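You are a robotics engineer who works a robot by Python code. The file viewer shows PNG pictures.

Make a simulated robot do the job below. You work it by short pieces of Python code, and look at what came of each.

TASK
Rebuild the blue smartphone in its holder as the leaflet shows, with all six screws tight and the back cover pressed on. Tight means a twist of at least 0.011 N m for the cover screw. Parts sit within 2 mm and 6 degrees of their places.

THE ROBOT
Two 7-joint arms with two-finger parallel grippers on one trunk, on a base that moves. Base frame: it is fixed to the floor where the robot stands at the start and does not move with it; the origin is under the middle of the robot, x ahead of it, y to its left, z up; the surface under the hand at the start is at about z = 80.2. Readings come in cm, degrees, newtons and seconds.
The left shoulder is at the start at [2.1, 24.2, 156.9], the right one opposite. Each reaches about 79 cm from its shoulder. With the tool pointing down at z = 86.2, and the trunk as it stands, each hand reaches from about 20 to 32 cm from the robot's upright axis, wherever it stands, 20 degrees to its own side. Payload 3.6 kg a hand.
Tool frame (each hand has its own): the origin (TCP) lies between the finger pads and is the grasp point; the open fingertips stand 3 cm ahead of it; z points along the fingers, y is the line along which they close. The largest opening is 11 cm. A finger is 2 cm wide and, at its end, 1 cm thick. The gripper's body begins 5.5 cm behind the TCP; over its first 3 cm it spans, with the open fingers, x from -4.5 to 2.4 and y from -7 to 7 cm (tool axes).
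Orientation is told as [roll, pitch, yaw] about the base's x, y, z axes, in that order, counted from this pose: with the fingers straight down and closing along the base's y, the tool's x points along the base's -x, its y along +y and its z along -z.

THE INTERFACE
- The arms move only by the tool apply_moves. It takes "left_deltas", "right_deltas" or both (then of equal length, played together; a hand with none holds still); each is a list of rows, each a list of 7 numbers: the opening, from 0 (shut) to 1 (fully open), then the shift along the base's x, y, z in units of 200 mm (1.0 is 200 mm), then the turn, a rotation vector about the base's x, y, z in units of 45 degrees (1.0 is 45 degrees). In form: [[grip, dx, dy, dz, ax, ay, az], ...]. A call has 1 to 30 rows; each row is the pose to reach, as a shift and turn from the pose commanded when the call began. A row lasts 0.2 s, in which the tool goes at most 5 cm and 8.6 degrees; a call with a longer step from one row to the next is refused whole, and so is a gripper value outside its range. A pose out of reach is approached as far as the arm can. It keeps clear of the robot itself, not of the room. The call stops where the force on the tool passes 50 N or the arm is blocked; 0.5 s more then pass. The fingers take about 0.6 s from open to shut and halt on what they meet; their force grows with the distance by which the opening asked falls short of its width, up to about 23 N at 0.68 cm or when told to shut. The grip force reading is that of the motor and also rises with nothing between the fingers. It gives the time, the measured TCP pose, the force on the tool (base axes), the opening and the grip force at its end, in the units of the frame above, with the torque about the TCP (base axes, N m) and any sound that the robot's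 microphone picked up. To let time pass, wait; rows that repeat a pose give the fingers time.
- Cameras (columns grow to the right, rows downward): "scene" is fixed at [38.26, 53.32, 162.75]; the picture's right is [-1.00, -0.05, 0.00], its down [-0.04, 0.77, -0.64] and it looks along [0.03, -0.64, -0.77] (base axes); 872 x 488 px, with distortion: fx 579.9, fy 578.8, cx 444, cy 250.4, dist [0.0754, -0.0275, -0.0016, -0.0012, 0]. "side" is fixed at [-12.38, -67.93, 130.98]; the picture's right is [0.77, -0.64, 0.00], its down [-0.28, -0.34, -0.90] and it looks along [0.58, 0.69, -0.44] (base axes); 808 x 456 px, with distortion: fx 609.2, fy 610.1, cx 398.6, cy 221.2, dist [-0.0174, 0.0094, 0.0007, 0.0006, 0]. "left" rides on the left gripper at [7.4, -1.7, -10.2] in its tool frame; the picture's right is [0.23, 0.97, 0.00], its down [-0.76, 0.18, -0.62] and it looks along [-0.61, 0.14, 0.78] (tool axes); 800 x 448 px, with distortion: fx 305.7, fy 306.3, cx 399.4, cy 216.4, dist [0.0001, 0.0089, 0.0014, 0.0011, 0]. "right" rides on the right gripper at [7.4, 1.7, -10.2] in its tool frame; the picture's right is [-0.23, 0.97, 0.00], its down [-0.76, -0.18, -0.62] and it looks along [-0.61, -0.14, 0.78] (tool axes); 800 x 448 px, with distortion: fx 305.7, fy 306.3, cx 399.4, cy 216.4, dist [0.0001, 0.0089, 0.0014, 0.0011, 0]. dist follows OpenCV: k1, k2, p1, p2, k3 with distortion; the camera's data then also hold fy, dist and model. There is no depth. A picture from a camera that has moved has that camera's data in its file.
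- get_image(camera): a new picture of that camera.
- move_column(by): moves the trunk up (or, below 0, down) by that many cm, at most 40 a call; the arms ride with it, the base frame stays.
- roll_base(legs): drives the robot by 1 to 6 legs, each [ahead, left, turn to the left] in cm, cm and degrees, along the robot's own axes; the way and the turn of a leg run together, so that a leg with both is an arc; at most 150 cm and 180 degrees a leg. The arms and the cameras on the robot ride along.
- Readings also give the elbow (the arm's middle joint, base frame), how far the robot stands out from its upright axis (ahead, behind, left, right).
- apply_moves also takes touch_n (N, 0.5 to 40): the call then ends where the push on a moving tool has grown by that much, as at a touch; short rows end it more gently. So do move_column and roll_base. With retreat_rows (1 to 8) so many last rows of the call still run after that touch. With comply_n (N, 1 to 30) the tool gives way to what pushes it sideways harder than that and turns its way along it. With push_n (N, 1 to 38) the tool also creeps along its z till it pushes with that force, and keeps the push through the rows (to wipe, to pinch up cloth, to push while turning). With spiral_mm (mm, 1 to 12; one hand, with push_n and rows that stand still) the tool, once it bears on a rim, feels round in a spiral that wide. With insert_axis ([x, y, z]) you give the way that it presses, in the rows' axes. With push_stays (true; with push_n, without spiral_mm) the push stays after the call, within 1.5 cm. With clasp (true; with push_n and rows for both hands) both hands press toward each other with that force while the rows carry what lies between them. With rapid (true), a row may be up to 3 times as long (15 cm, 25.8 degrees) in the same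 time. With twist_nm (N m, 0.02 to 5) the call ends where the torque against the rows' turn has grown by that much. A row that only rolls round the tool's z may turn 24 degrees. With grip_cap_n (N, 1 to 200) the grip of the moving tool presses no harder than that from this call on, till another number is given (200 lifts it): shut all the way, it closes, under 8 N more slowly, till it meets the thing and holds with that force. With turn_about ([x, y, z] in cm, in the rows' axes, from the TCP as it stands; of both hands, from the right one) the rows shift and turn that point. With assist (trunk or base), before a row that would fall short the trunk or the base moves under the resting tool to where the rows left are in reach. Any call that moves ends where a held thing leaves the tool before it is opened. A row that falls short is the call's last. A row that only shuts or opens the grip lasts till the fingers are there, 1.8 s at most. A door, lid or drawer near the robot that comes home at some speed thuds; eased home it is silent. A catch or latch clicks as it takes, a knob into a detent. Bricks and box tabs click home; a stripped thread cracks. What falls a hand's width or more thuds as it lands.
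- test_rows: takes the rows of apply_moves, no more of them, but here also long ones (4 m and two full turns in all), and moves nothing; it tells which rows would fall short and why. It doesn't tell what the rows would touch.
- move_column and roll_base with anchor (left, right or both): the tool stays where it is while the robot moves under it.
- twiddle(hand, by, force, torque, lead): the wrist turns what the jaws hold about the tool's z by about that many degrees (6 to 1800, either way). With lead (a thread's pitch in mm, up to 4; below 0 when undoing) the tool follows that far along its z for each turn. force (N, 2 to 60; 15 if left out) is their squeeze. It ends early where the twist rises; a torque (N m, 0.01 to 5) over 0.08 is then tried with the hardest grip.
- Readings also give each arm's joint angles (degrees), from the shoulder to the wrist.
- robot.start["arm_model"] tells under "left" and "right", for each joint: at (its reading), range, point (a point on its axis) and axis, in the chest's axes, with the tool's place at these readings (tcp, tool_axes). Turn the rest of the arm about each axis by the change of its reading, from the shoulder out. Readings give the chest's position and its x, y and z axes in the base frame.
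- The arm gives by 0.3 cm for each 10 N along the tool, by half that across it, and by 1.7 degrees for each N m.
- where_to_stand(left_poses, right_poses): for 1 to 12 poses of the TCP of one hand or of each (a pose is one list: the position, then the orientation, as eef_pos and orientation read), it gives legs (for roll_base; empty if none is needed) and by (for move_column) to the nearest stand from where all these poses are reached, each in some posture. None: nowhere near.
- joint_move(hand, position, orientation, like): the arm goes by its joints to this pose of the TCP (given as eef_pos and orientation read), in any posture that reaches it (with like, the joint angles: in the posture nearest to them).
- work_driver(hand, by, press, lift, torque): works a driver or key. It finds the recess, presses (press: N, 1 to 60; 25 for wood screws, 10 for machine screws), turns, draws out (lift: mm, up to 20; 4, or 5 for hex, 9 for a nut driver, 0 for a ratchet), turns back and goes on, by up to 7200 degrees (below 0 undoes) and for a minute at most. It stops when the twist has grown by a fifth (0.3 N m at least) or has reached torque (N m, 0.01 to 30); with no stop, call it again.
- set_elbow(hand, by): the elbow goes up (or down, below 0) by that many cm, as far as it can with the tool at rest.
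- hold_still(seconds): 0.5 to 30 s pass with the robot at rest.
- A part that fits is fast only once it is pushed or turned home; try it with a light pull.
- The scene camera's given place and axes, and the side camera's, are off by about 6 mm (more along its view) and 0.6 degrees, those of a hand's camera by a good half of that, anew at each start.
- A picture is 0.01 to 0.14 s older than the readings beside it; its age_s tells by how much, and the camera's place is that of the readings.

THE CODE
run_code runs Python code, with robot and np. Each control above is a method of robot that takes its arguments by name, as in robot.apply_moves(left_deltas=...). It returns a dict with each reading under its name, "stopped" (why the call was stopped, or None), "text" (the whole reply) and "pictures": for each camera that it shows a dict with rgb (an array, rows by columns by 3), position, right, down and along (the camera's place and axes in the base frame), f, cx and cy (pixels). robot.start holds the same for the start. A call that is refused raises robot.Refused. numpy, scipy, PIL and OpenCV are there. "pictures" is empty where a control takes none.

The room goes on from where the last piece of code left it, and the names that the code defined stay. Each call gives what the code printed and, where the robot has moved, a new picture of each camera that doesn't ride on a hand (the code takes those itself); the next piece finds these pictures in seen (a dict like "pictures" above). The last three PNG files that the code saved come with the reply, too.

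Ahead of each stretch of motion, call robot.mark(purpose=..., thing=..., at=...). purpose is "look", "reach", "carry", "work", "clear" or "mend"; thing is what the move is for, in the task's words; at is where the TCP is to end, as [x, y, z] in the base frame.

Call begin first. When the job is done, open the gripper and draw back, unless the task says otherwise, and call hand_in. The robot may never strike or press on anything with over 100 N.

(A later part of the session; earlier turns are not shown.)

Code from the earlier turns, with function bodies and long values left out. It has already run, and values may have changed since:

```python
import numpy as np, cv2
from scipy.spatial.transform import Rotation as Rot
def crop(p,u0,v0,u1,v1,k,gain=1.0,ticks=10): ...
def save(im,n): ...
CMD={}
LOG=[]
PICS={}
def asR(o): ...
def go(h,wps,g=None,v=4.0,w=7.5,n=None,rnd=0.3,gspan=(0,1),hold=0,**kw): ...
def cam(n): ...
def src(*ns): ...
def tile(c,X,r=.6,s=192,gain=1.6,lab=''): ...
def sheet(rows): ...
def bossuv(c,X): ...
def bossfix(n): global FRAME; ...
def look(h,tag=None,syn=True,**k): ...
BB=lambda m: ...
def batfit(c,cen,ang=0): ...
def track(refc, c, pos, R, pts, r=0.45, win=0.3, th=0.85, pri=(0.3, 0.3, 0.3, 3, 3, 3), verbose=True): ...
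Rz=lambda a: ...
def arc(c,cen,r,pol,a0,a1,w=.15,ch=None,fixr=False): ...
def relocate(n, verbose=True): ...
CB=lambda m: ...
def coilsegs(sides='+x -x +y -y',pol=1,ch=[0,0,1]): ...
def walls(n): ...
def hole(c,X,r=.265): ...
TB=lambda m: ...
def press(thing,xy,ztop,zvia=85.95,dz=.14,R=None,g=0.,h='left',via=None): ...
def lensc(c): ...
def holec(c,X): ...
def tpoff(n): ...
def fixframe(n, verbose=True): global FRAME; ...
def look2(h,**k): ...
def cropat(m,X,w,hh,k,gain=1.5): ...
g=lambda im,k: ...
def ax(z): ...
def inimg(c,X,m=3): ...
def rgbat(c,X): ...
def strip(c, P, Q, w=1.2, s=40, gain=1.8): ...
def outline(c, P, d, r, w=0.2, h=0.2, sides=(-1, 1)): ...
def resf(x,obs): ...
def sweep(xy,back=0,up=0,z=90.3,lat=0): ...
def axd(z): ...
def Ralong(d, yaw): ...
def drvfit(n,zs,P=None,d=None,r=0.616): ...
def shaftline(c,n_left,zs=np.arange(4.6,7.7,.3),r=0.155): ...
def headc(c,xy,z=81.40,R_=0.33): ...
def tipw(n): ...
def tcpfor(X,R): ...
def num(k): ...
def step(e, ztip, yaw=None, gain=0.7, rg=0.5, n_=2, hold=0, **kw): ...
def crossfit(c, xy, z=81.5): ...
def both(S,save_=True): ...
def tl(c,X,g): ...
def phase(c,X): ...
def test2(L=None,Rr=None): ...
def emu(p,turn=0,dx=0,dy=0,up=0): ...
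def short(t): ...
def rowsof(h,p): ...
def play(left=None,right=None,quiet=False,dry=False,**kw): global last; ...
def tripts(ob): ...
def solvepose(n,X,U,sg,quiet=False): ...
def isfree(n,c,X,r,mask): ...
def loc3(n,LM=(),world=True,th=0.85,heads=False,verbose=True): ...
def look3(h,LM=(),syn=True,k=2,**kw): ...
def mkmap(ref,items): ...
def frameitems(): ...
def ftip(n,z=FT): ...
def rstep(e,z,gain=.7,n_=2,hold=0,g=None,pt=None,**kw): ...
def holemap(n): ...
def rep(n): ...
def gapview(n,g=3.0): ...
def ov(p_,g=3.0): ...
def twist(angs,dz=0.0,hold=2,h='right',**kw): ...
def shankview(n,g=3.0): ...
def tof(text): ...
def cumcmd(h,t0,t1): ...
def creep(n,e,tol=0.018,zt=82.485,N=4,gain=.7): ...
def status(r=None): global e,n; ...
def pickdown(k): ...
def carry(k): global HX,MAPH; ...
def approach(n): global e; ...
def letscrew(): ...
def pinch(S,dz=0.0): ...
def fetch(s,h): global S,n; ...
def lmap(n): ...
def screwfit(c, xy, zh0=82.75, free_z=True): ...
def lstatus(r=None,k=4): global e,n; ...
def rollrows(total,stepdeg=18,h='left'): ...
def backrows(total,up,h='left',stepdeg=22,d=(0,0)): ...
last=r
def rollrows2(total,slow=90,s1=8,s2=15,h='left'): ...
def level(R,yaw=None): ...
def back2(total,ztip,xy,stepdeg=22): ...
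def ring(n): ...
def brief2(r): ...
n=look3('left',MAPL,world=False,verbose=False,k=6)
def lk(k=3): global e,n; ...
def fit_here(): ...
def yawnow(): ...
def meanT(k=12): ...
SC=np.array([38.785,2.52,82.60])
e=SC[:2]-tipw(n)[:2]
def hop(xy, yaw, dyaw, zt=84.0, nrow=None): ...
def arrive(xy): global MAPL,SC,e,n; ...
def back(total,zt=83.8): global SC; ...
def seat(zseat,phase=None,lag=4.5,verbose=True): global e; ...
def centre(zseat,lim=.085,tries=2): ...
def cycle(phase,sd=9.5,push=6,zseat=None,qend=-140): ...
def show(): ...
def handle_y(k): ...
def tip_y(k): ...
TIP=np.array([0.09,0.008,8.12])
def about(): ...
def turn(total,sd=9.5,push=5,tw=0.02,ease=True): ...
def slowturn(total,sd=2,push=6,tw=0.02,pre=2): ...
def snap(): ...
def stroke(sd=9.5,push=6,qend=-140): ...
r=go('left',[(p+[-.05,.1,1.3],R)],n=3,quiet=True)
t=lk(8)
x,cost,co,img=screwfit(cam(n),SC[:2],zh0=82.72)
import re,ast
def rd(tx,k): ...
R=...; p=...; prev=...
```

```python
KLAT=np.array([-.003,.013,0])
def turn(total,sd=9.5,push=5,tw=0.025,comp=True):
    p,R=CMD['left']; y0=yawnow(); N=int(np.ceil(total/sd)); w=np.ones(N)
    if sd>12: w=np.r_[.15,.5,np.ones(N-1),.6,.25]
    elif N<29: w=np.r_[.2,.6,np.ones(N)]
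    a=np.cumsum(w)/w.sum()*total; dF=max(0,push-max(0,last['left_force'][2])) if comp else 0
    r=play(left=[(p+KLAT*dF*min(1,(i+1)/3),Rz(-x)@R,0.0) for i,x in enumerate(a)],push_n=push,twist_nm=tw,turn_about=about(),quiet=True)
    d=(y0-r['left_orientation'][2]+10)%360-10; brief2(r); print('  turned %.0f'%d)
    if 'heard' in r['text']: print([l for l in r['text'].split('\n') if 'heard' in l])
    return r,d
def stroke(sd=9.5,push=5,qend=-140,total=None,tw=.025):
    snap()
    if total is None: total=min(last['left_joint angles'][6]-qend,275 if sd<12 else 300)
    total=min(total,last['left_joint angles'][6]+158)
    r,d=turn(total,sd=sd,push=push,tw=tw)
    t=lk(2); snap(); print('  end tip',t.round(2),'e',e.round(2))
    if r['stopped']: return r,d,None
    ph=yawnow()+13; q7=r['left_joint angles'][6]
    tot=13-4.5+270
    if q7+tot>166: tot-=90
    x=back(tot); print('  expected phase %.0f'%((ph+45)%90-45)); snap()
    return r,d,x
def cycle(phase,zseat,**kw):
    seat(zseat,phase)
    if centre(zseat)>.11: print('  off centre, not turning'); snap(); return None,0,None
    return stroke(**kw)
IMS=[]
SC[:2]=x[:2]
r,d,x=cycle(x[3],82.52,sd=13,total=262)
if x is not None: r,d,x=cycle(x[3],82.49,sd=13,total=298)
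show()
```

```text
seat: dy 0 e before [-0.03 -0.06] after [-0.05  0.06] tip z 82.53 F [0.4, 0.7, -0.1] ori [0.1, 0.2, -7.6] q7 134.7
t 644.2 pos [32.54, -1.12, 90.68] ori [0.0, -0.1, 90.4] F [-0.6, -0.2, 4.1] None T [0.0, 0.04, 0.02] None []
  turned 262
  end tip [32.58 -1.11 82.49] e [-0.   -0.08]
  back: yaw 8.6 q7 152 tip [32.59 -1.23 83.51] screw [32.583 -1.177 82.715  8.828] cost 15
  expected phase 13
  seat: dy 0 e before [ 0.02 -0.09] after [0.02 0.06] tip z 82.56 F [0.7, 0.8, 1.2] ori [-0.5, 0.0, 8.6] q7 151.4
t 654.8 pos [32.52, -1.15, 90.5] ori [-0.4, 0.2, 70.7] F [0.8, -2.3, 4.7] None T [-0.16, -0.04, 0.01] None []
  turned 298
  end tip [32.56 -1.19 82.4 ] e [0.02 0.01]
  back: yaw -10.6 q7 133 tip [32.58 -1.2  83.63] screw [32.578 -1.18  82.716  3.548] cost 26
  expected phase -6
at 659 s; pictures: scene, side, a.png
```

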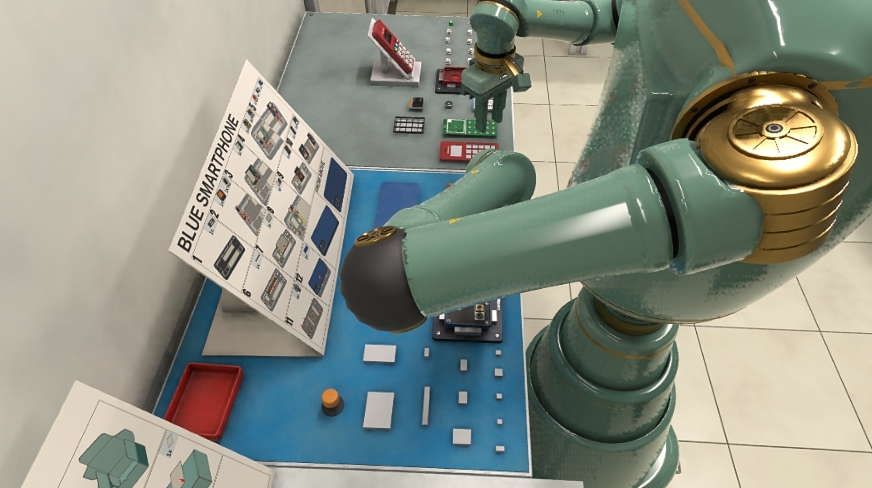

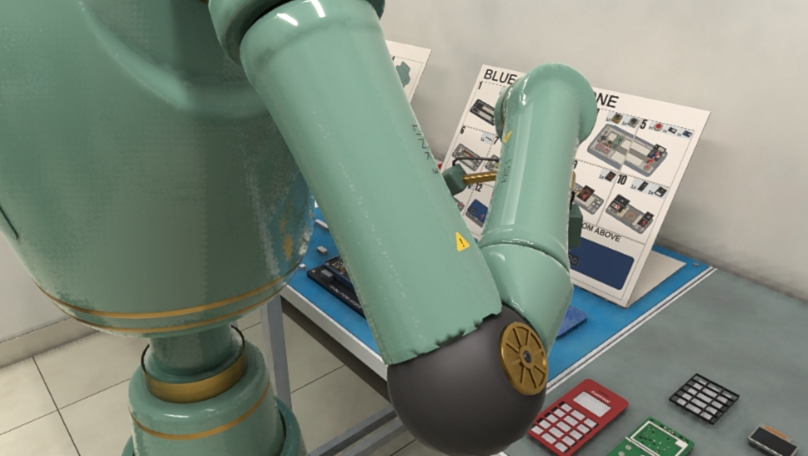

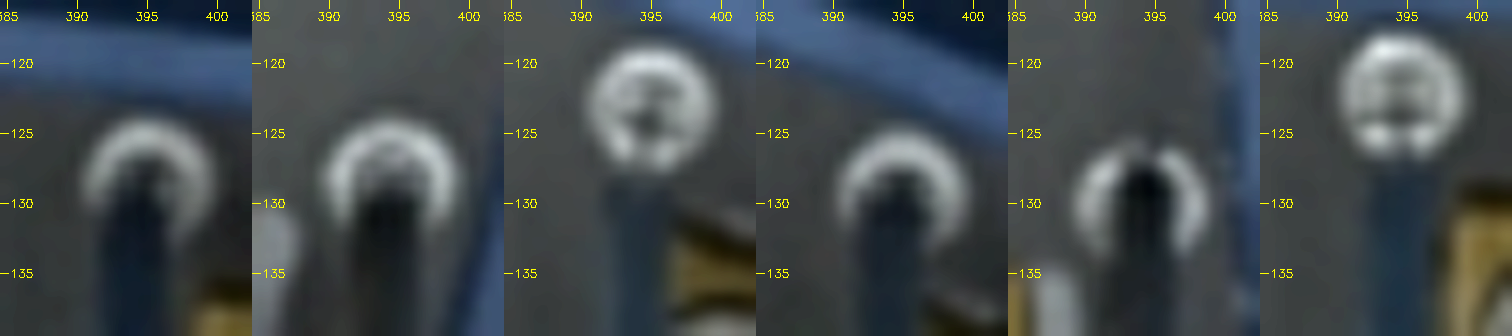

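```python
def handle_edge(k):
    # the handle's end against the shaft, by matching its outline to an early picture
    def prep(k):
        I=PICS[k]['rgb'].astype(float); return (I[...,1]-.5*(I[...,0]+I[...,2]))/(I.sum(-1)+30)
    A=prep(k); prof=A[156:174,392:395].mean(1); d=np.diff(prof); i=int(d.argmax()); w=np.clip(d[i-2:i+3],0,None)
    return 156.5+(np.arange(i-2,i+3)*w).sum()/w.sum()
names=[k for k in PICS if k.startswith('L_') and int(k[2:])>=228]
print([(k[2:],float(round(handle_edge(k),2))) for k in names if tipw(k)[2]>82.75])
sel=[k for k in names if tipw(k)[2]>83.4][-7:]; print(sel)
save(np.hstack([np.array(crop(PICS[k],384,120,404,176,11,3.2,5)) for k in ['L_265']+sel]),'c.png')
```

```text
[('228', 165.24), ('229', 164.73), ('230', 164.84), ('231', 165.12), ('234', 164.97), ('236', 165.33), ('237', 165.07), ('240', 165.1), ('241', 165.27), ('248', 164.1), ('249', 164.96), ('250', 165.17), ('251', 165.2), ('253', 164.58), ('254', 164.37), ('255', 164.99), ('258', 165.36), ('259', 165.12), ('260', 165.21), ('265', 165.14), ('266', 164.51), ('269', 164.55), ('270', 164.45), ('272', 164.38), ('273', 164.54), ('275', 164.95), ('276', 163.09), ('278', 164.23), ('279', 165.17), ('285', 163.52), ('286', 162.82), ('290', 164.19), ('291', 164.22), ('294', 164.17), ('295', 164.87), ('299', 164.3), ('300', 164.4), ('303', 164.33), ('304', 164.39), ('307', 164.13), ('308', 164.42), ('311', 164.27), ('312', 162.83), ('315', 163.43)]
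['L_290', 'L_294', 'L_299', 'L_303', 'L_307', 'L_311', 'L_315']
at 659 s; pictures: c.png
```

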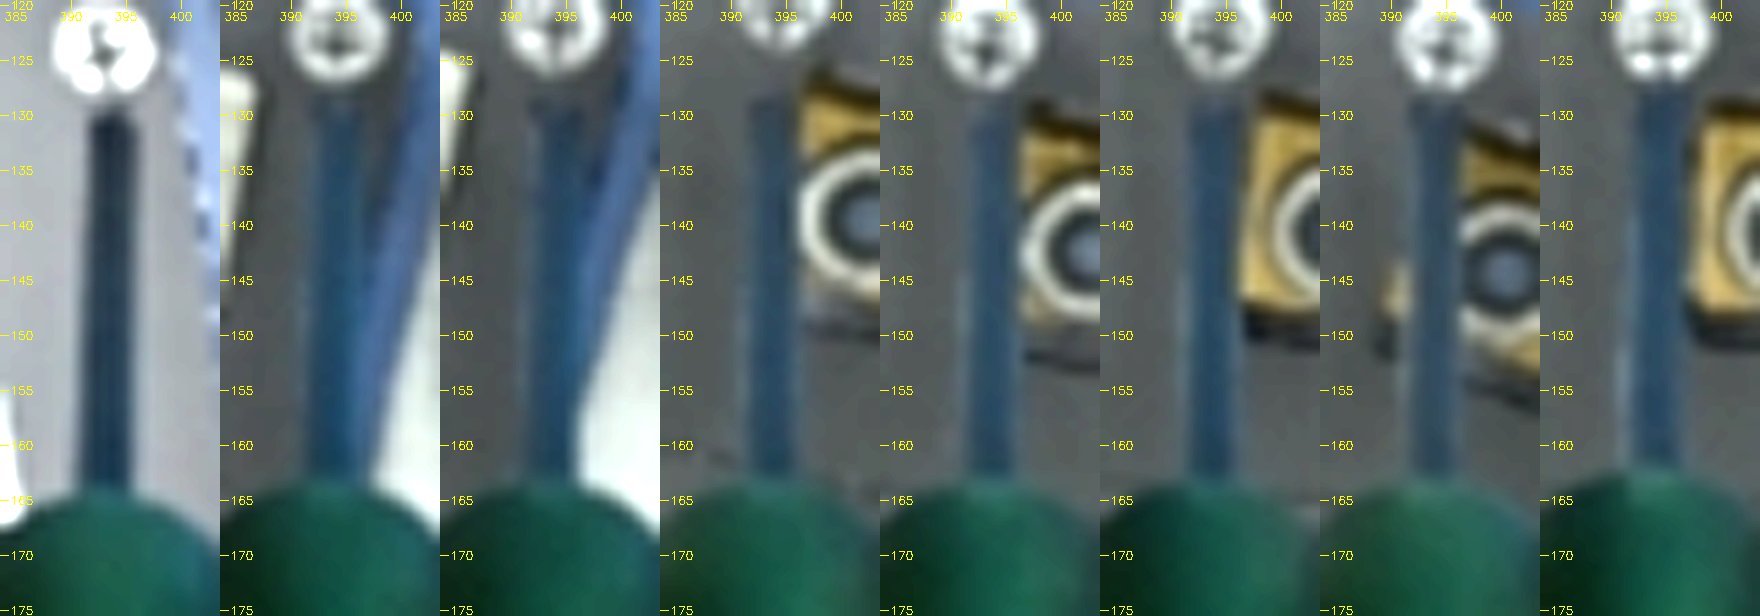

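```python
TIP=np.array([0.18,0.008,8.12])
IMS=[]
r,d,x=cycle(x[3]-5,82.46,sd=11,total=235)
show()
```

```text
seat: dy 0 e before [ 0.05 -0.07] after [0.   0.02] tip z 82.50 F [1.1, -0.9, -0.9] ori [0.0, 0.1, -10.7] q7 132.0
t 665.5 pos [32.51, -0.91, 90.5] ori [0.1, 0.0, 114.5] F [-0.2, -0.9, 7.4] None T [-0.06, -0.06, 0.0] None []
  turned 235
  end tip [32.56 -1.14 82.38] e [ 0.02 -0.04]
  back: yaw -57.1 q7 87 tip [32.59 -1.18 83.69] screw [ 32.565  -1.199  82.66  -34.108] cost 11
  expected phase 37
at 669 s; pictures: scene, side, a.png
```

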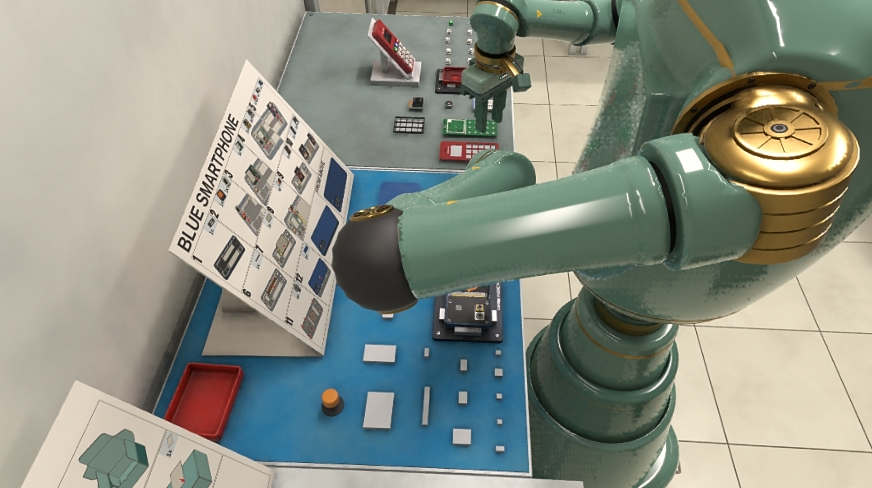

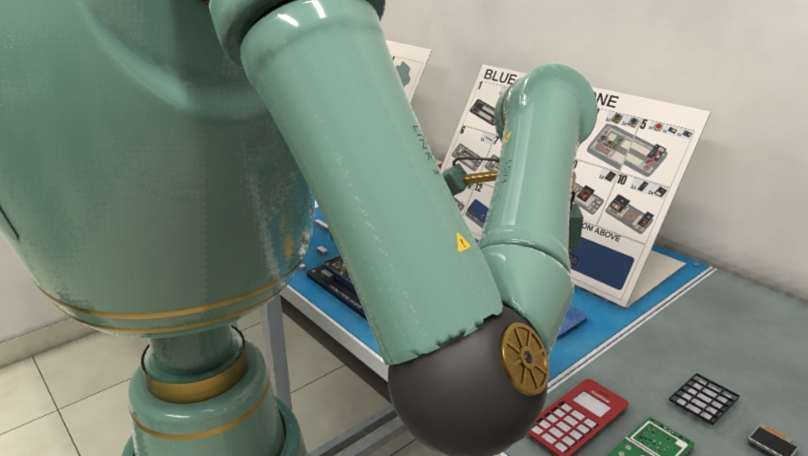

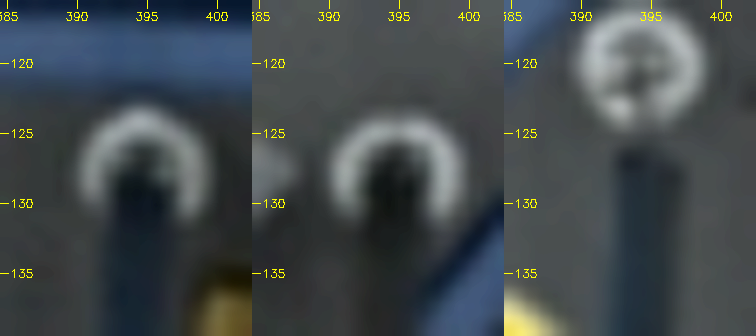

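```python
TIP=np.array([0.23,0.015,8.12])
KEND=np.array([0,-.07,0])
def turn(total,sd=9.5,push=5,tw=0.025,comp=True):
    p,R=CMD['left']; y0=yawnow(); N=int(np.ceil(total/sd)); w=np.ones(N); q0=last['left_joint angles'][6]
    if sd>12: w=np.r_[.15,.5,np.ones(N-1),.6,.25]
    elif N<29: w=np.r_[.2,.6,np.ones(N)]
    a=np.cumsum(w)/w.sum()*total; dF=max(0,push-max(0,last['left_force'][2])) if comp else 0
    late=lambda x: np.clip((-(q0-x)-20)/100,0,1.3)
    r=play(left=[(p+.7*KLAT*dF*min(1,(i+1)/3)+KEND*(late(x)-late(0)),Rz(-x)@R,0.0) for i,x in enumerate(a)],push_n=push,twist_nm=tw,turn_about=about(),quiet=True)
    d=(y0-r['left_orientation'][2]+10)%360-10; brief2(r); print('  turned %.0f'%d,'side force along tool x %.1f'%(np.array(r['left_force'])@CMD['left'][1][:,0]))
    if 'heard' in r['text']: print([l for l in r['text'].split('\n') if 'heard' in l])
    return r,d
IMS=[]
r,d,x=cycle(None,82.44,sd=10,total=208)
show()
```

```text
seat: dy 0 e before [0.03 0.05] after [ 0.03 -0.03] tip z 82.50 F [-0.4, 0.9, 1.8] ori [0.0, 0.1, -57.0] q7 86.5
t 676.9 pos [32.51, -1.08, 90.37] ori [-0.1, -0.2, 94.8] F [0.4, 0.8, 4.7] None T [0.09, 0.02, 0.03] None []
  turned 208 side force along tool x -0.8
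  end tip [32.51 -1.11 82.37] e [ 0.06 -0.08]
  back: yaw 13.5 q7 157 tip [32.48 -1.22 83.64] screw [ 32.539  -1.199  82.672 -37.819] cost 19
  expected phase 18
at 681 s; pictures: scene, side, a.png
```

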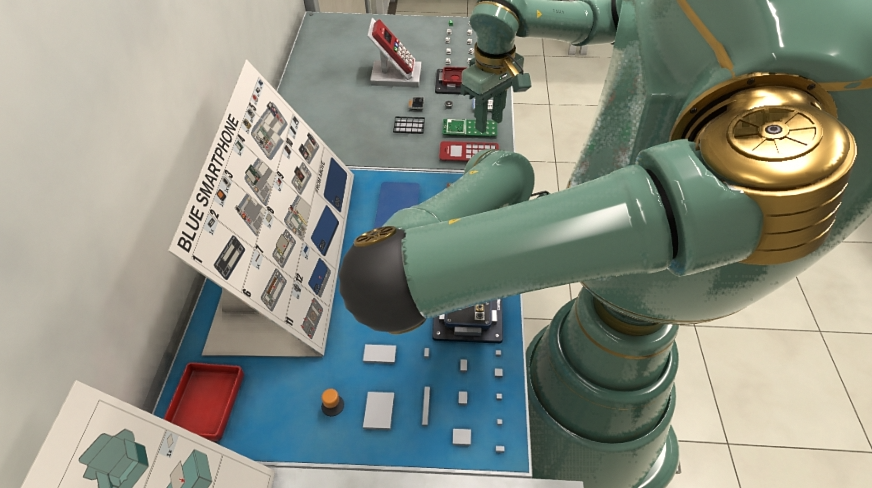

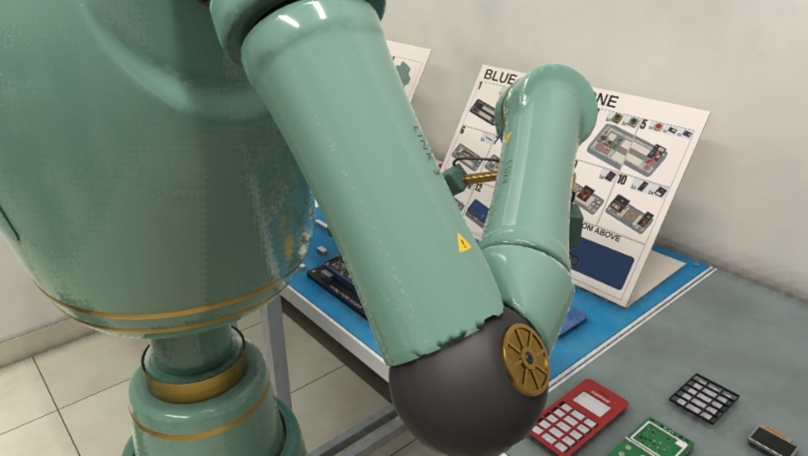

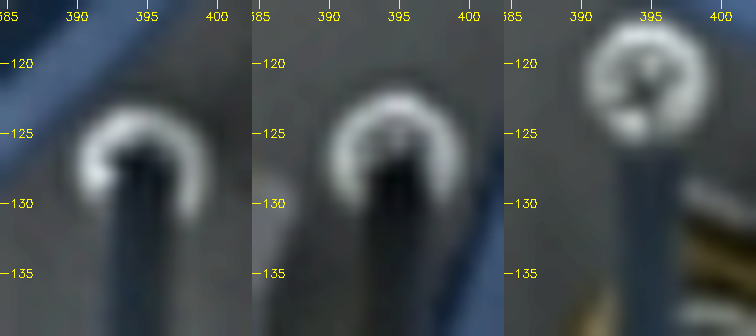

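```python
IMS=[]
SC[:2]=x[:2]
seat(82.44,None)
if centre(82.44)<.11:
    snap(); r,d=turn(62,sd=5,push=5,tw=.02); t=lk(3); snap(); print(t.round(2),e.round(2))
    print(meanT(6))
    p,R=CMD['left']; r=go('left',[(p+[0,0,1.3],R)],n=3,quiet=True); t=lk(8); snap(); print(t.round(3),r['left_orientation'])
    x,cost=fit_here(); print(x.round(3),cost)
show()
```

```text
seat: dy 0 e before [ 0.04 -0.03] after [-0.07 -0.01] tip z 82.49 F [-1.2, -0.4, 0.5] ori [0.2, 0.4, 13.4] q7 155.4
t 687.8 pos [32.75, -1.56, 90.51] ori [-0.1, 0.3, -48.3] F [-0.1, 0.7, 4.7] None T [0.06, 0.0, 0.02] None []
  turned 62 side force along tool x 0.6
[32.59 -1.26 82.36] [-0.05  0.07]
(array([ 0.017,  0.022, -0.01 ]), array([ 0.  , -0.01,  0.02, -0.05, -0.02,  0.  ]))
[32.603 -1.229 83.555] [-0.1, 0.2, -48.4]
[32.546 -1.21  82.622  1.074  0.001  0.008] 16.80859953147292
at 692 s; pictures: scene, side, a.png
```

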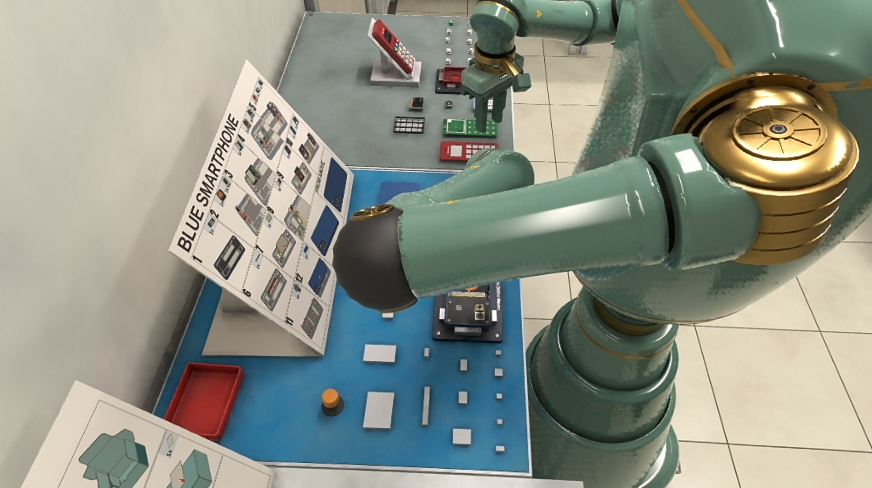

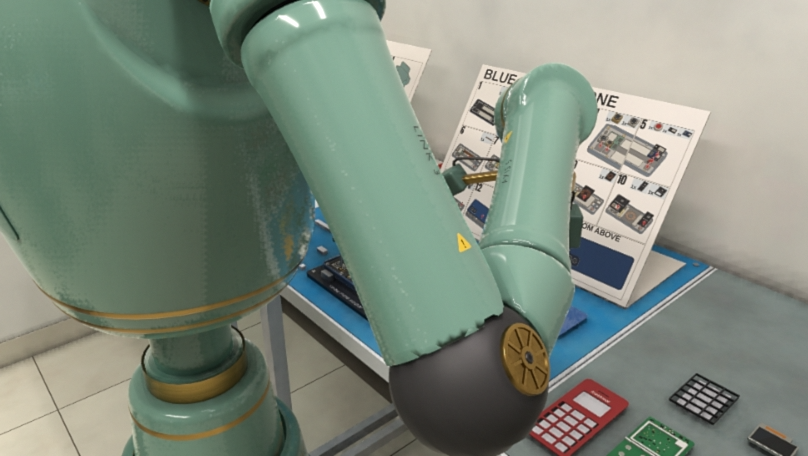

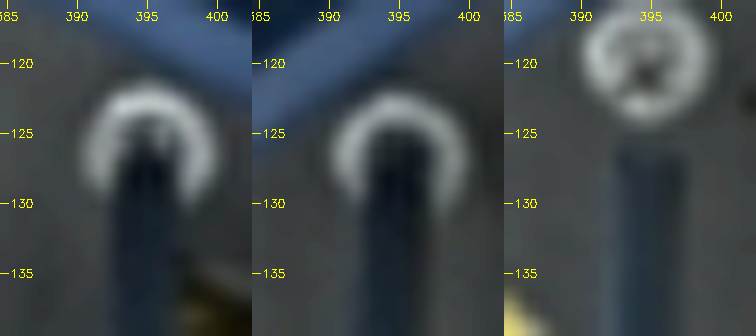

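```python
print([float(rd(a[2],'left_finger_gap')) for a in LOG[-60::4]])
LAG=49.
def stroke(sd=9.5,push=5,qend=-130,total=None,tw=.025):
    global LAG
    snap()
    if total is None: total=min(last['left_joint angles'][6]-qend,275 if sd<12 else 300)
    total=min(total,last['left_joint angles'][6]+140)
    r,d=turn(total,sd=sd,push=push,tw=tw)
    t=lk(2); snap(); print('  end tip',t.round(2),'e',e.round(2))
    if r['stopped']: return r,d,None
    y1=yawnow(); q7=r['left_joint angles'][6]
    tot=8+270
    if q7+tot>166: tot-=90
    x=back(tot); print('  lag at the end %.0f (was %.0f)'%((x[3]-y1)%90,LAG)); snap()
    return r,d,x
def cycle(phase,zseat,**kw):
    seat(zseat,phase,lag=LAG-8)
    if centre(zseat)>.11: print('  off centre, not turning'); snap(); return None,0,None
    return stroke(**kw)
IMS=[]
SC[:2]=x[:2]
r,d,x=cycle(x[3],82.42,sd=8,total=225,tw=.02)
show()
```

```text
[1.26, 1.26, 1.26, 1.26, 1.26, 1.26, 1.26, 1.26, 1.26, 1.26, 1.26, 1.26, 1.26, 1.26, 1.26]
  seat: dy 9 e before [0.09 0.02] after [-0.05  0.05] tip z 82.37 F [-0.3, 0.0, 1.3] ori [0.2, 0.1, -40.5] q7 103.1
t 700.5 pos [32.5, -1.01, 90.46] ori [0.3, 0.0, 94.6] F [-1.4, 0.6, 3.4] None T [-0.03, 0.08, 0.0] None []
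  turned 225 side force along tool x -0.7
  end tip [32.55 -1.13 82.35] e [-0.   -0.08]
  back: yaw 12.7 q7 156 tip [32.62 -1.35 83.6 ] screw [32.557 -1.175 82.619 13.578] cost 27
  lag at the end 9 (was 49)
at 704 s; pictures: scene, side, a.png
```

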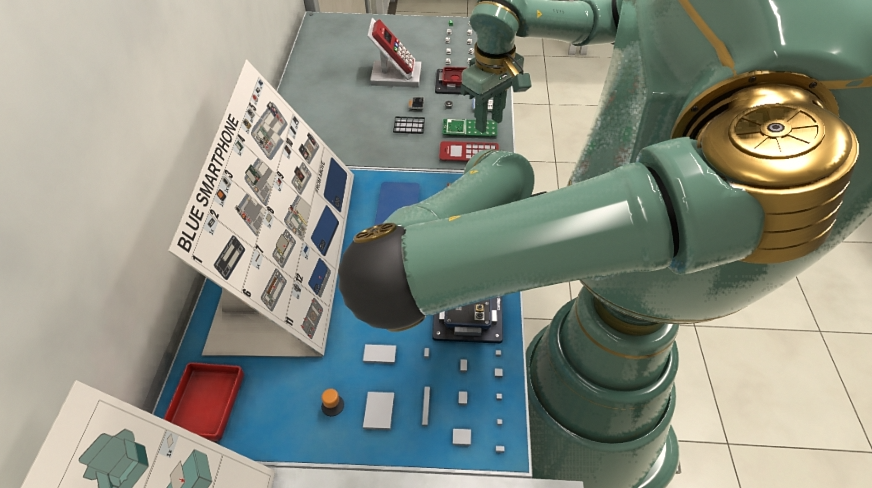

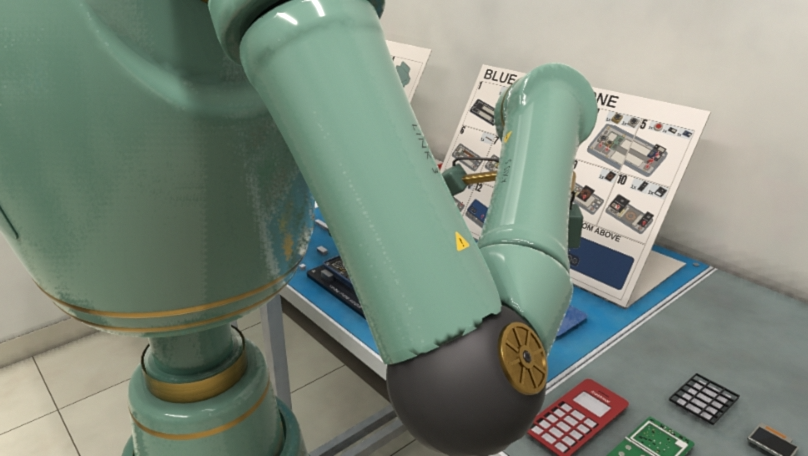

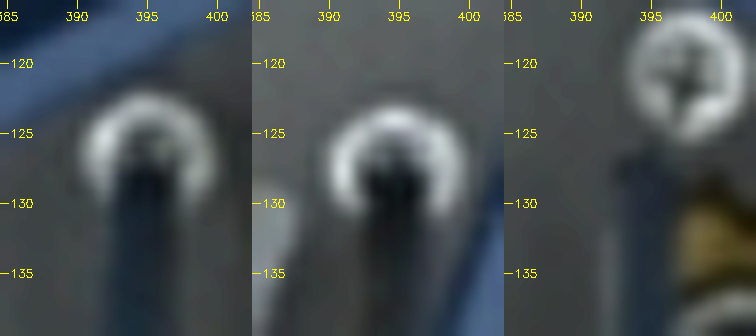

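```python
LAG=11.
IMS=[]
r,d,x=cycle(x[3],82.40,sd=9,total=245,tw=.02)
show()
```

```text
seat: dy 0 e before [0.02 0.04] after [-0.01 -0.01] tip z 82.51 F [0.3, 0.5, 0.4] ori [-0.1, -0.1, 12.7] q7 155.6
t 706.8 pos [32.66, -1.23, 90.53] ori [0.0, -0.3, 7.8] F [-0.3, 1.1, 1.7] None T [0.04, 0.01, -0.03] stopped in row 4 (left hand): the torque grew by the amount asked; the commanded pose is now the measured one []
  turned 5 side force along tool x 0.1
  end tip [32.58 -1.19 82.38] e [-0.02  0.  ]
at 707 s; pictures: scene, side, a.png
```

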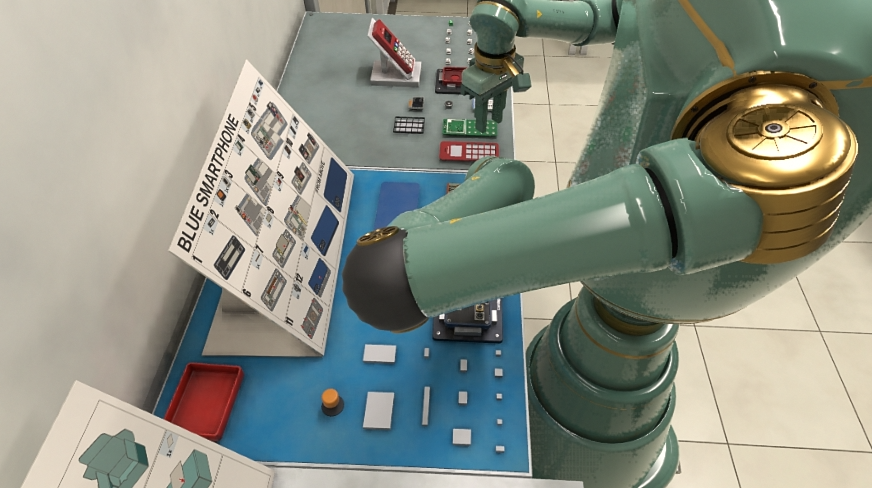

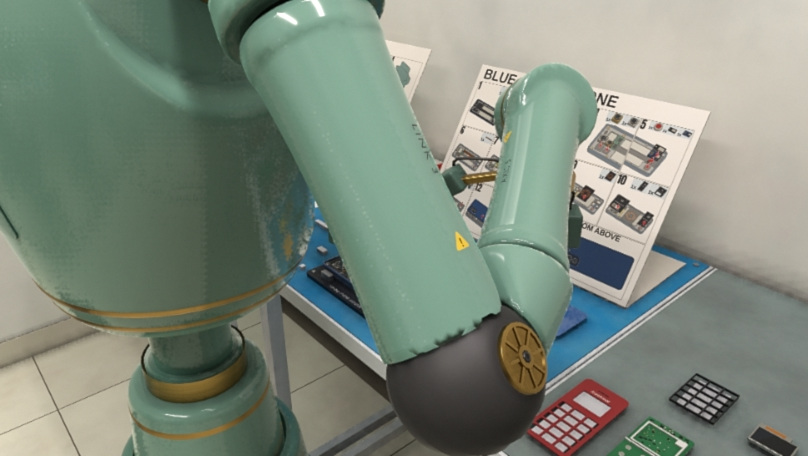

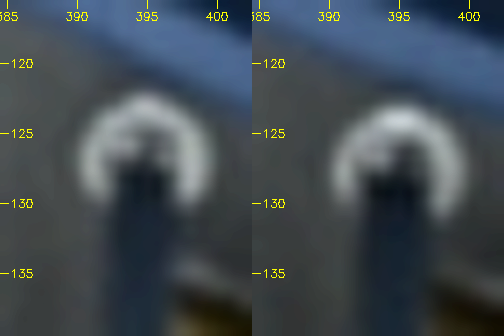

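```python
def wind(total,sd=3,push=6,tw=.03,pre=2):
    p,R=CMD['left']; y0=yawnow(); N=int(np.ceil(total/sd)); dF=max(0,push-max(0,last['left_force'][2]))
    a=np.r_[np.zeros(pre),np.arange(1,N+1)*total/N]
    r=play(left=[(p+.7*KLAT*dF*min(1,(i+1)/3),Rz(-x)@R,0.0) for i,x in enumerate(a)],push_n=push,twist_nm=tw,turn_about=about(),quiet=True); brief2(r)
    d=(y0-r['left_orientation'][2]+30)%360-30; print('  turned %.1f'%d, [l for l in r['text'].split('\n') if 'heard' in l]); return r,d
def meanTF(k=12):
    T=[];F=[]
    for i in range(k):
        r=robot.hold_still(seconds=0.5); T.append(r['left_ft_torque']); F.append(r['left_mean force'])
    T=np.array(T); print('  twist %.4f +- %.4f'%(T[:,2].mean(),.02/np.sqrt(k)),'F',np.mean(F,0).round(2),T[:,2]); return T[:,2].mean()
IMS=[]
r,d=wind(18); meanTF(14); t=lk(3); snap(); print(t.round(2),e.round(2)); show()
```

```text
t 709.3 pos [32.66, -1.28, 90.51] ori [0.0, -0.3, -10.5] F [0.4, 0.3, 3.6] None T [0.06, 0.0, 0.02] None []
  turned 18.2 []
  twist 0.0057 +- 0.0053 F [0.46 0.52 4.05] [-0.01 -0.01  0.01 -0.04  0.02  0.03  0.01 -0.01  0.03  0.01  0.    0.01
  0.02  0.01]
[32.57 -1.19 82.34] [-0.01  0.  ]
at 716 s; pictures: scene, side, a.png
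```

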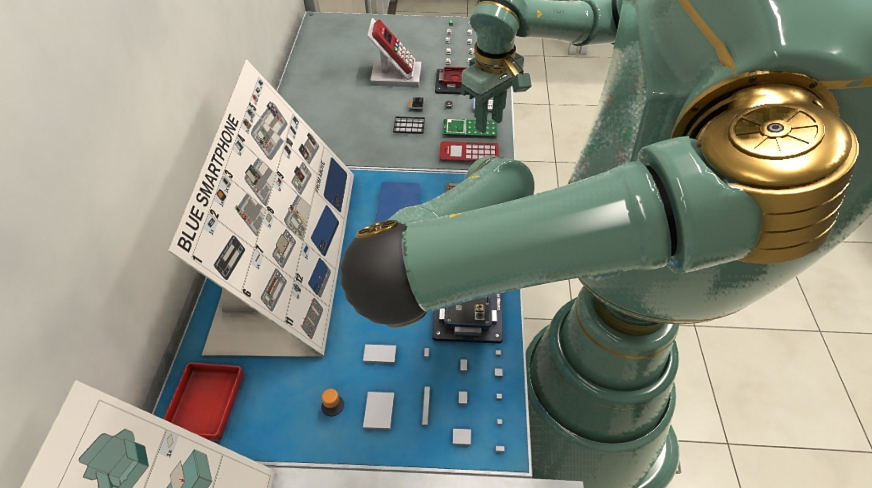

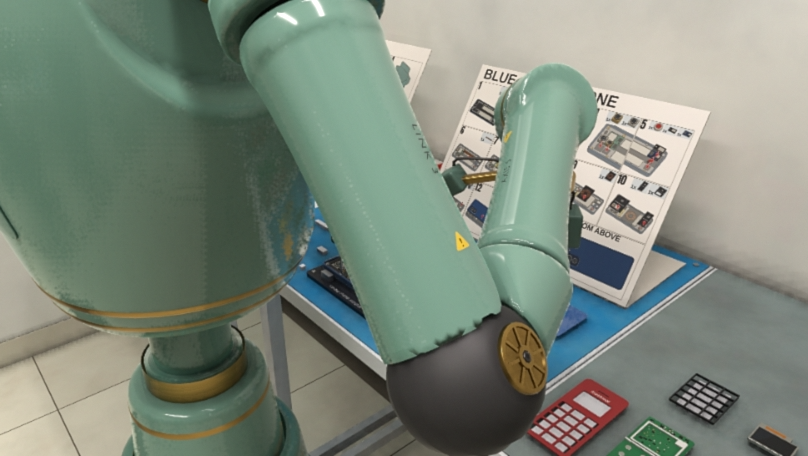

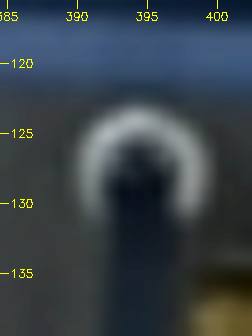

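```python
IMS=[]
r,d=wind(30,sd=5,push=6,tw=.025,pre=1); t=lk(3); snap(); print(t.round(2),e.round(2))
def peek():
    p,R=CMD['left']; r=go('left',[(p+[0,0,1.3],R)],n=3,quiet=True); t=lk(8); snap(); x,cost=fit_here()
    print('  peek: tip',t.round(2),'yaw',r['left_orientation'][2],'screw',x[:4].round(3),'cost %.0f'%cost,'lag %.0f'%((x[3]-yawnow())%90)); return x
x=peek(); show()
```

```text
t 719.0 pos [32.68, -1.46, 90.46] ori [0.2, -0.5, -40.2] F [1.4, 0.5, 6.1] None T [0.03, -0.08, 0.0] None []
  turned 29.8 []
[32.56 -1.19 82.33] [-0.01  0.01]
  peek: tip [32.52 -1.15 83.48] yaw -40.3 screw [32.537 -1.203 82.653 13.242] cost 17 lag 54
at 720 s; pictures: scene, side, a.png
```

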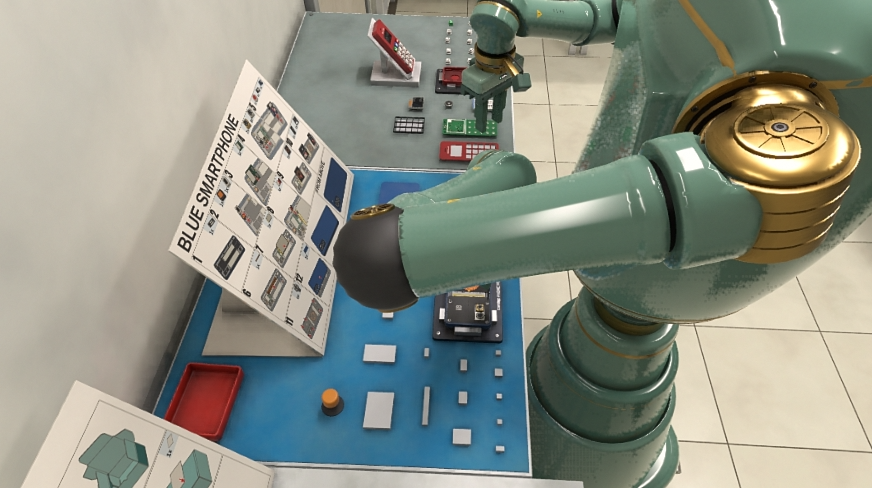

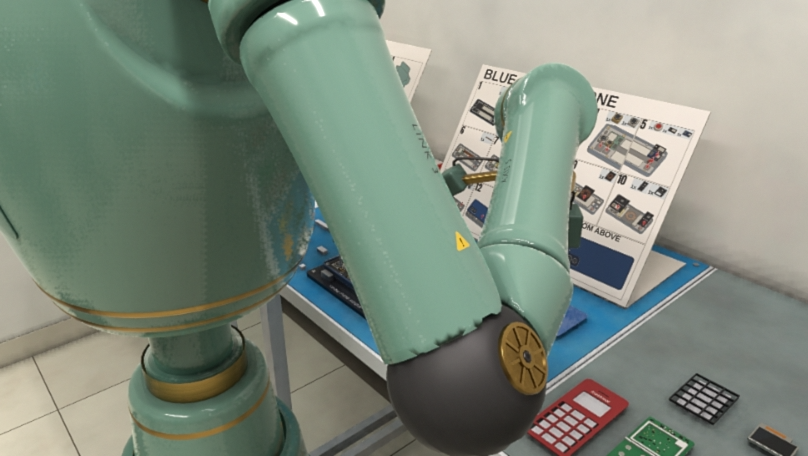

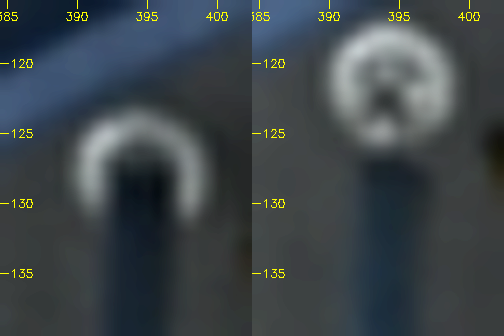

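```python
def pressin(push=9):
    p,R=CMD['left']; dF=max(0,push-max(0,last['left_force'][2])); q=p+KLAT*dF+np.r_[.6*e,0]
    r=play(left=[(p+(q-p)*u,R,0.0) for u in(.5,1,1,1,1,1)],push_n=push,quiet=True); brief2(r)
    t=lk(3); print('  pressed: tip',t.round(2),'e',e.round(2)); snap(); return r
IMS=[]
SC[:2]=x[:2]
seat(82.38,x[3],lag=3)
if centre(82.38)<.11:
    r=pressin(9)
show()
```

```text
seat: dy -39 e before [ 0.04 -0.03] after [-0.08 -0.  ] tip z 82.38 F [-0.7, -0.8, 1.0] ori [-0.1, -0.2, -79.6] q7 64.2
t 723.0 pos [32.61, -1.39, 90.55] ori [0.1, -0.3, -79.6] F [0.6, -0.3, 8.2] [0.51, -0.32, 9.22] T [0.02, -0.04, -0.02] None []
  pressed: tip [32.62 -1.2  82.37] e [-0.08  0.  ]
at 723 s; pictures: scene, side, a.png
```

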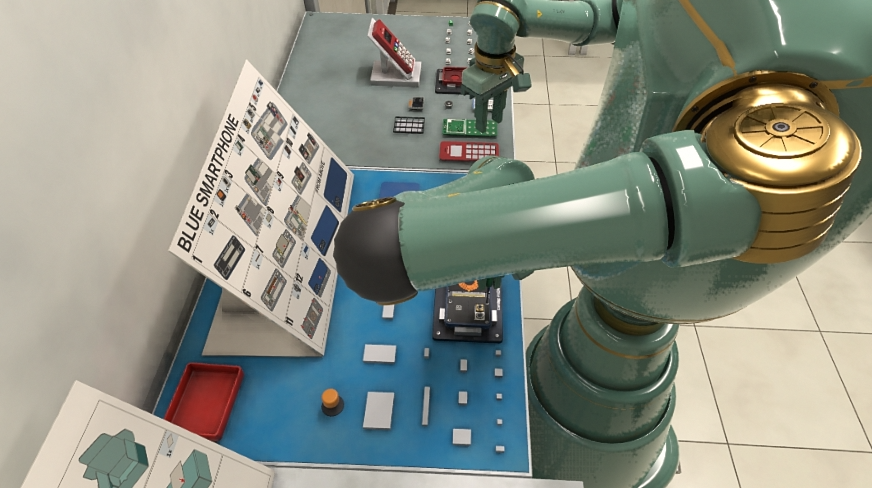

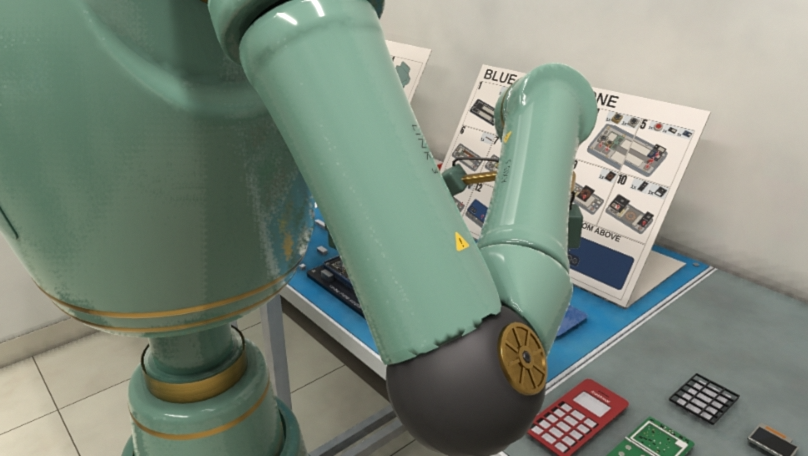

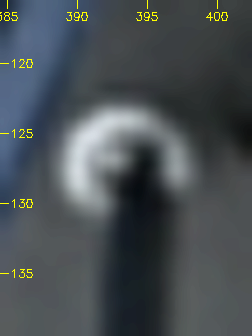

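```python
IMS=[]
p,R=CMD['left']; q=p+np.r_[1.1*e,0]
r=play(left=[(p+(q-p)*u,R,0.0) for u in(.5,1,1,1,1)],push_n=9,quiet=True); brief2(r)
t=lk(3); print(t.round(2),e.round(2)); snap(); show()
```

```text
t 724.2 pos [32.58, -1.45, 90.42] ori [0.2, -0.3, -79.6] F [0.6, 0.2, 8.7] [1.23, -0.61, 8.32] T [0.03, -0.08, 0.0] None []
[32.6  -1.21 82.34] [-0.06  0.01]
at 724 s; pictures: scene, side, a.png
```

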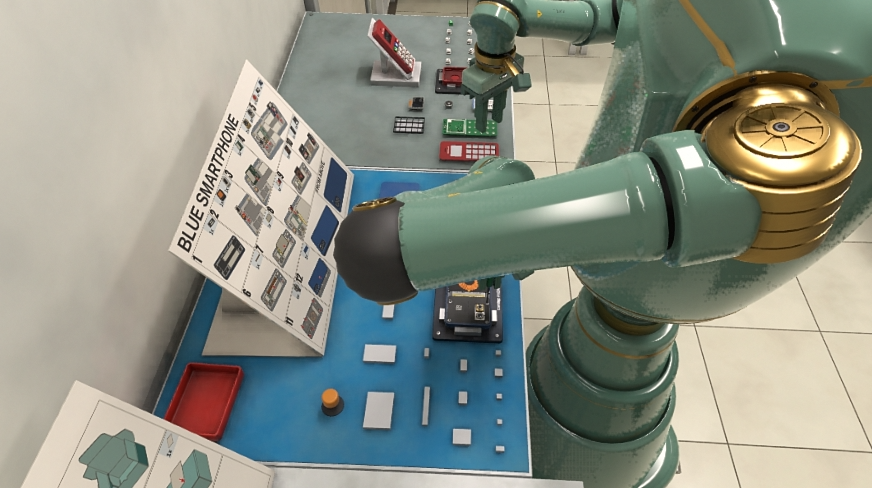

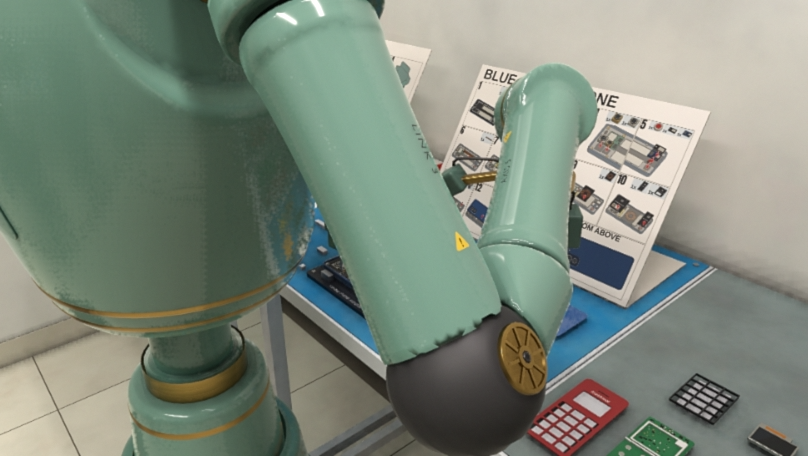

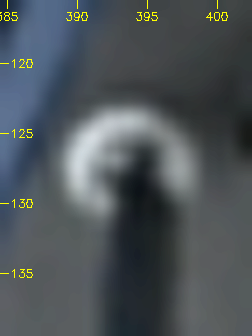

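```python
IMS=[]
r,d=wind(45,sd=3,push=9,tw=.02,pre=0); t=lk(3); snap(); print(t.round(2),e.round(2)); show()
```

```text
t 725.1 pos [32.62, -1.45, 90.43] ori [-0.1, -0.7, -81.2] F [0.2, -0.7, 0.6] None T [-0.04, 0.02, 0.02] stopped in row 2 (left hand): the torque grew by the amount asked; the commanded pose is now the measured one []
  turned 1.6 []
[32.6  -1.24 82.35] [-0.06  0.03]
at 725 s; pictures: scene, side, a.png
```

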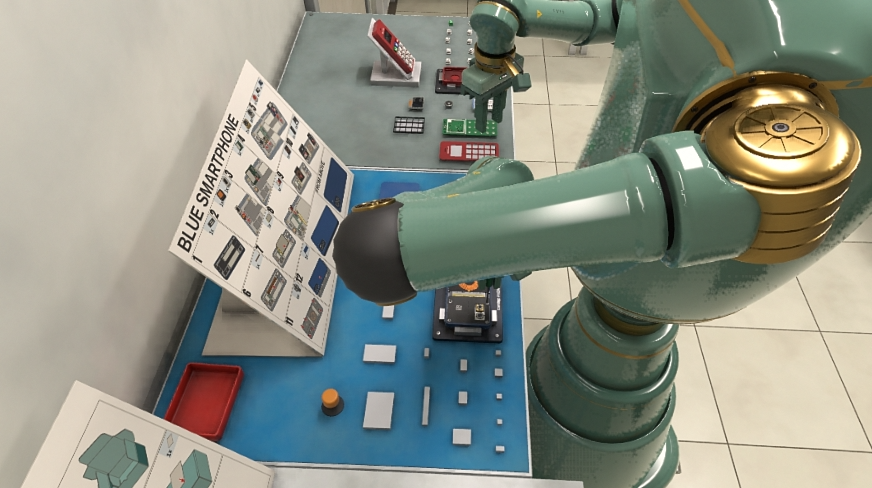

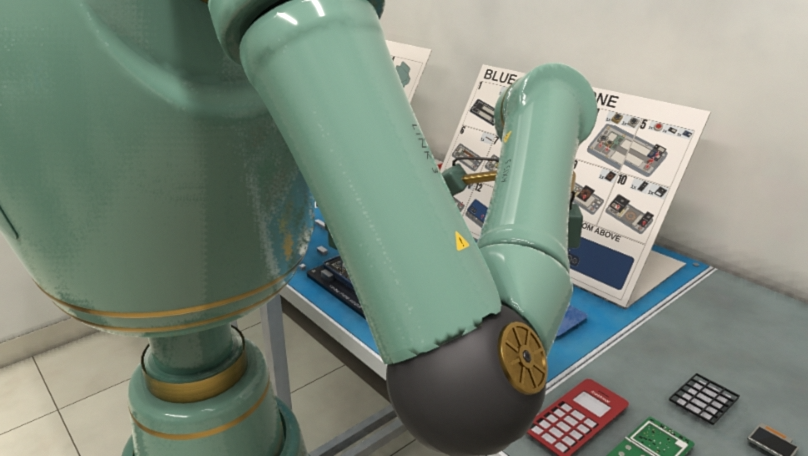

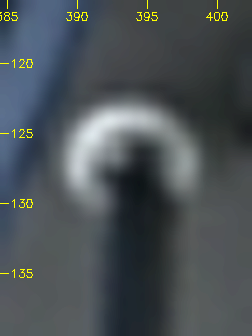

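```python
def final(total=50,push=8,tw=.035,sd=5):
    p,R=CMD['left']; y0=yawnow(); N=int(np.ceil(total/sd)); dF=max(0,push-max(0,last['left_force'][2]))
    a=np.r_[0,0,0,np.arange(1,N+1)*total/N]; q=KLAT*dF
    r=play(left=[(p+np.r_[.7*e,0]+q*min(1,(i+1)/3),Rz(-x)@R,0.0) for i,x in enumerate(a)],push_n=push,twist_nm=tw,turn_about=about(),quiet=True); brief2(r)
    d=(y0-r['left_orientation'][2]+30)%360-30; t=lk(2); snap(); print('  turned %.1f'%d,'tip',t.round(2),'e',e.round(2), [l for l in r['text'].split('\n') if 'heard' in l]); return r,d
IMS=[]
r,d=final(); show()
```

```text
t 729.3 pos [32.62, -1.35, 90.52] ori [0.0, -0.9, -130.8] F [0.3, 0.1, 5.8] None T [0.0, 0.02, 0.04] None []
  turned 49.6 tip [32.54 -1.19 82.35] e [-0.   -0.01] []
at 729 s; pictures: scene, side, a.png
```

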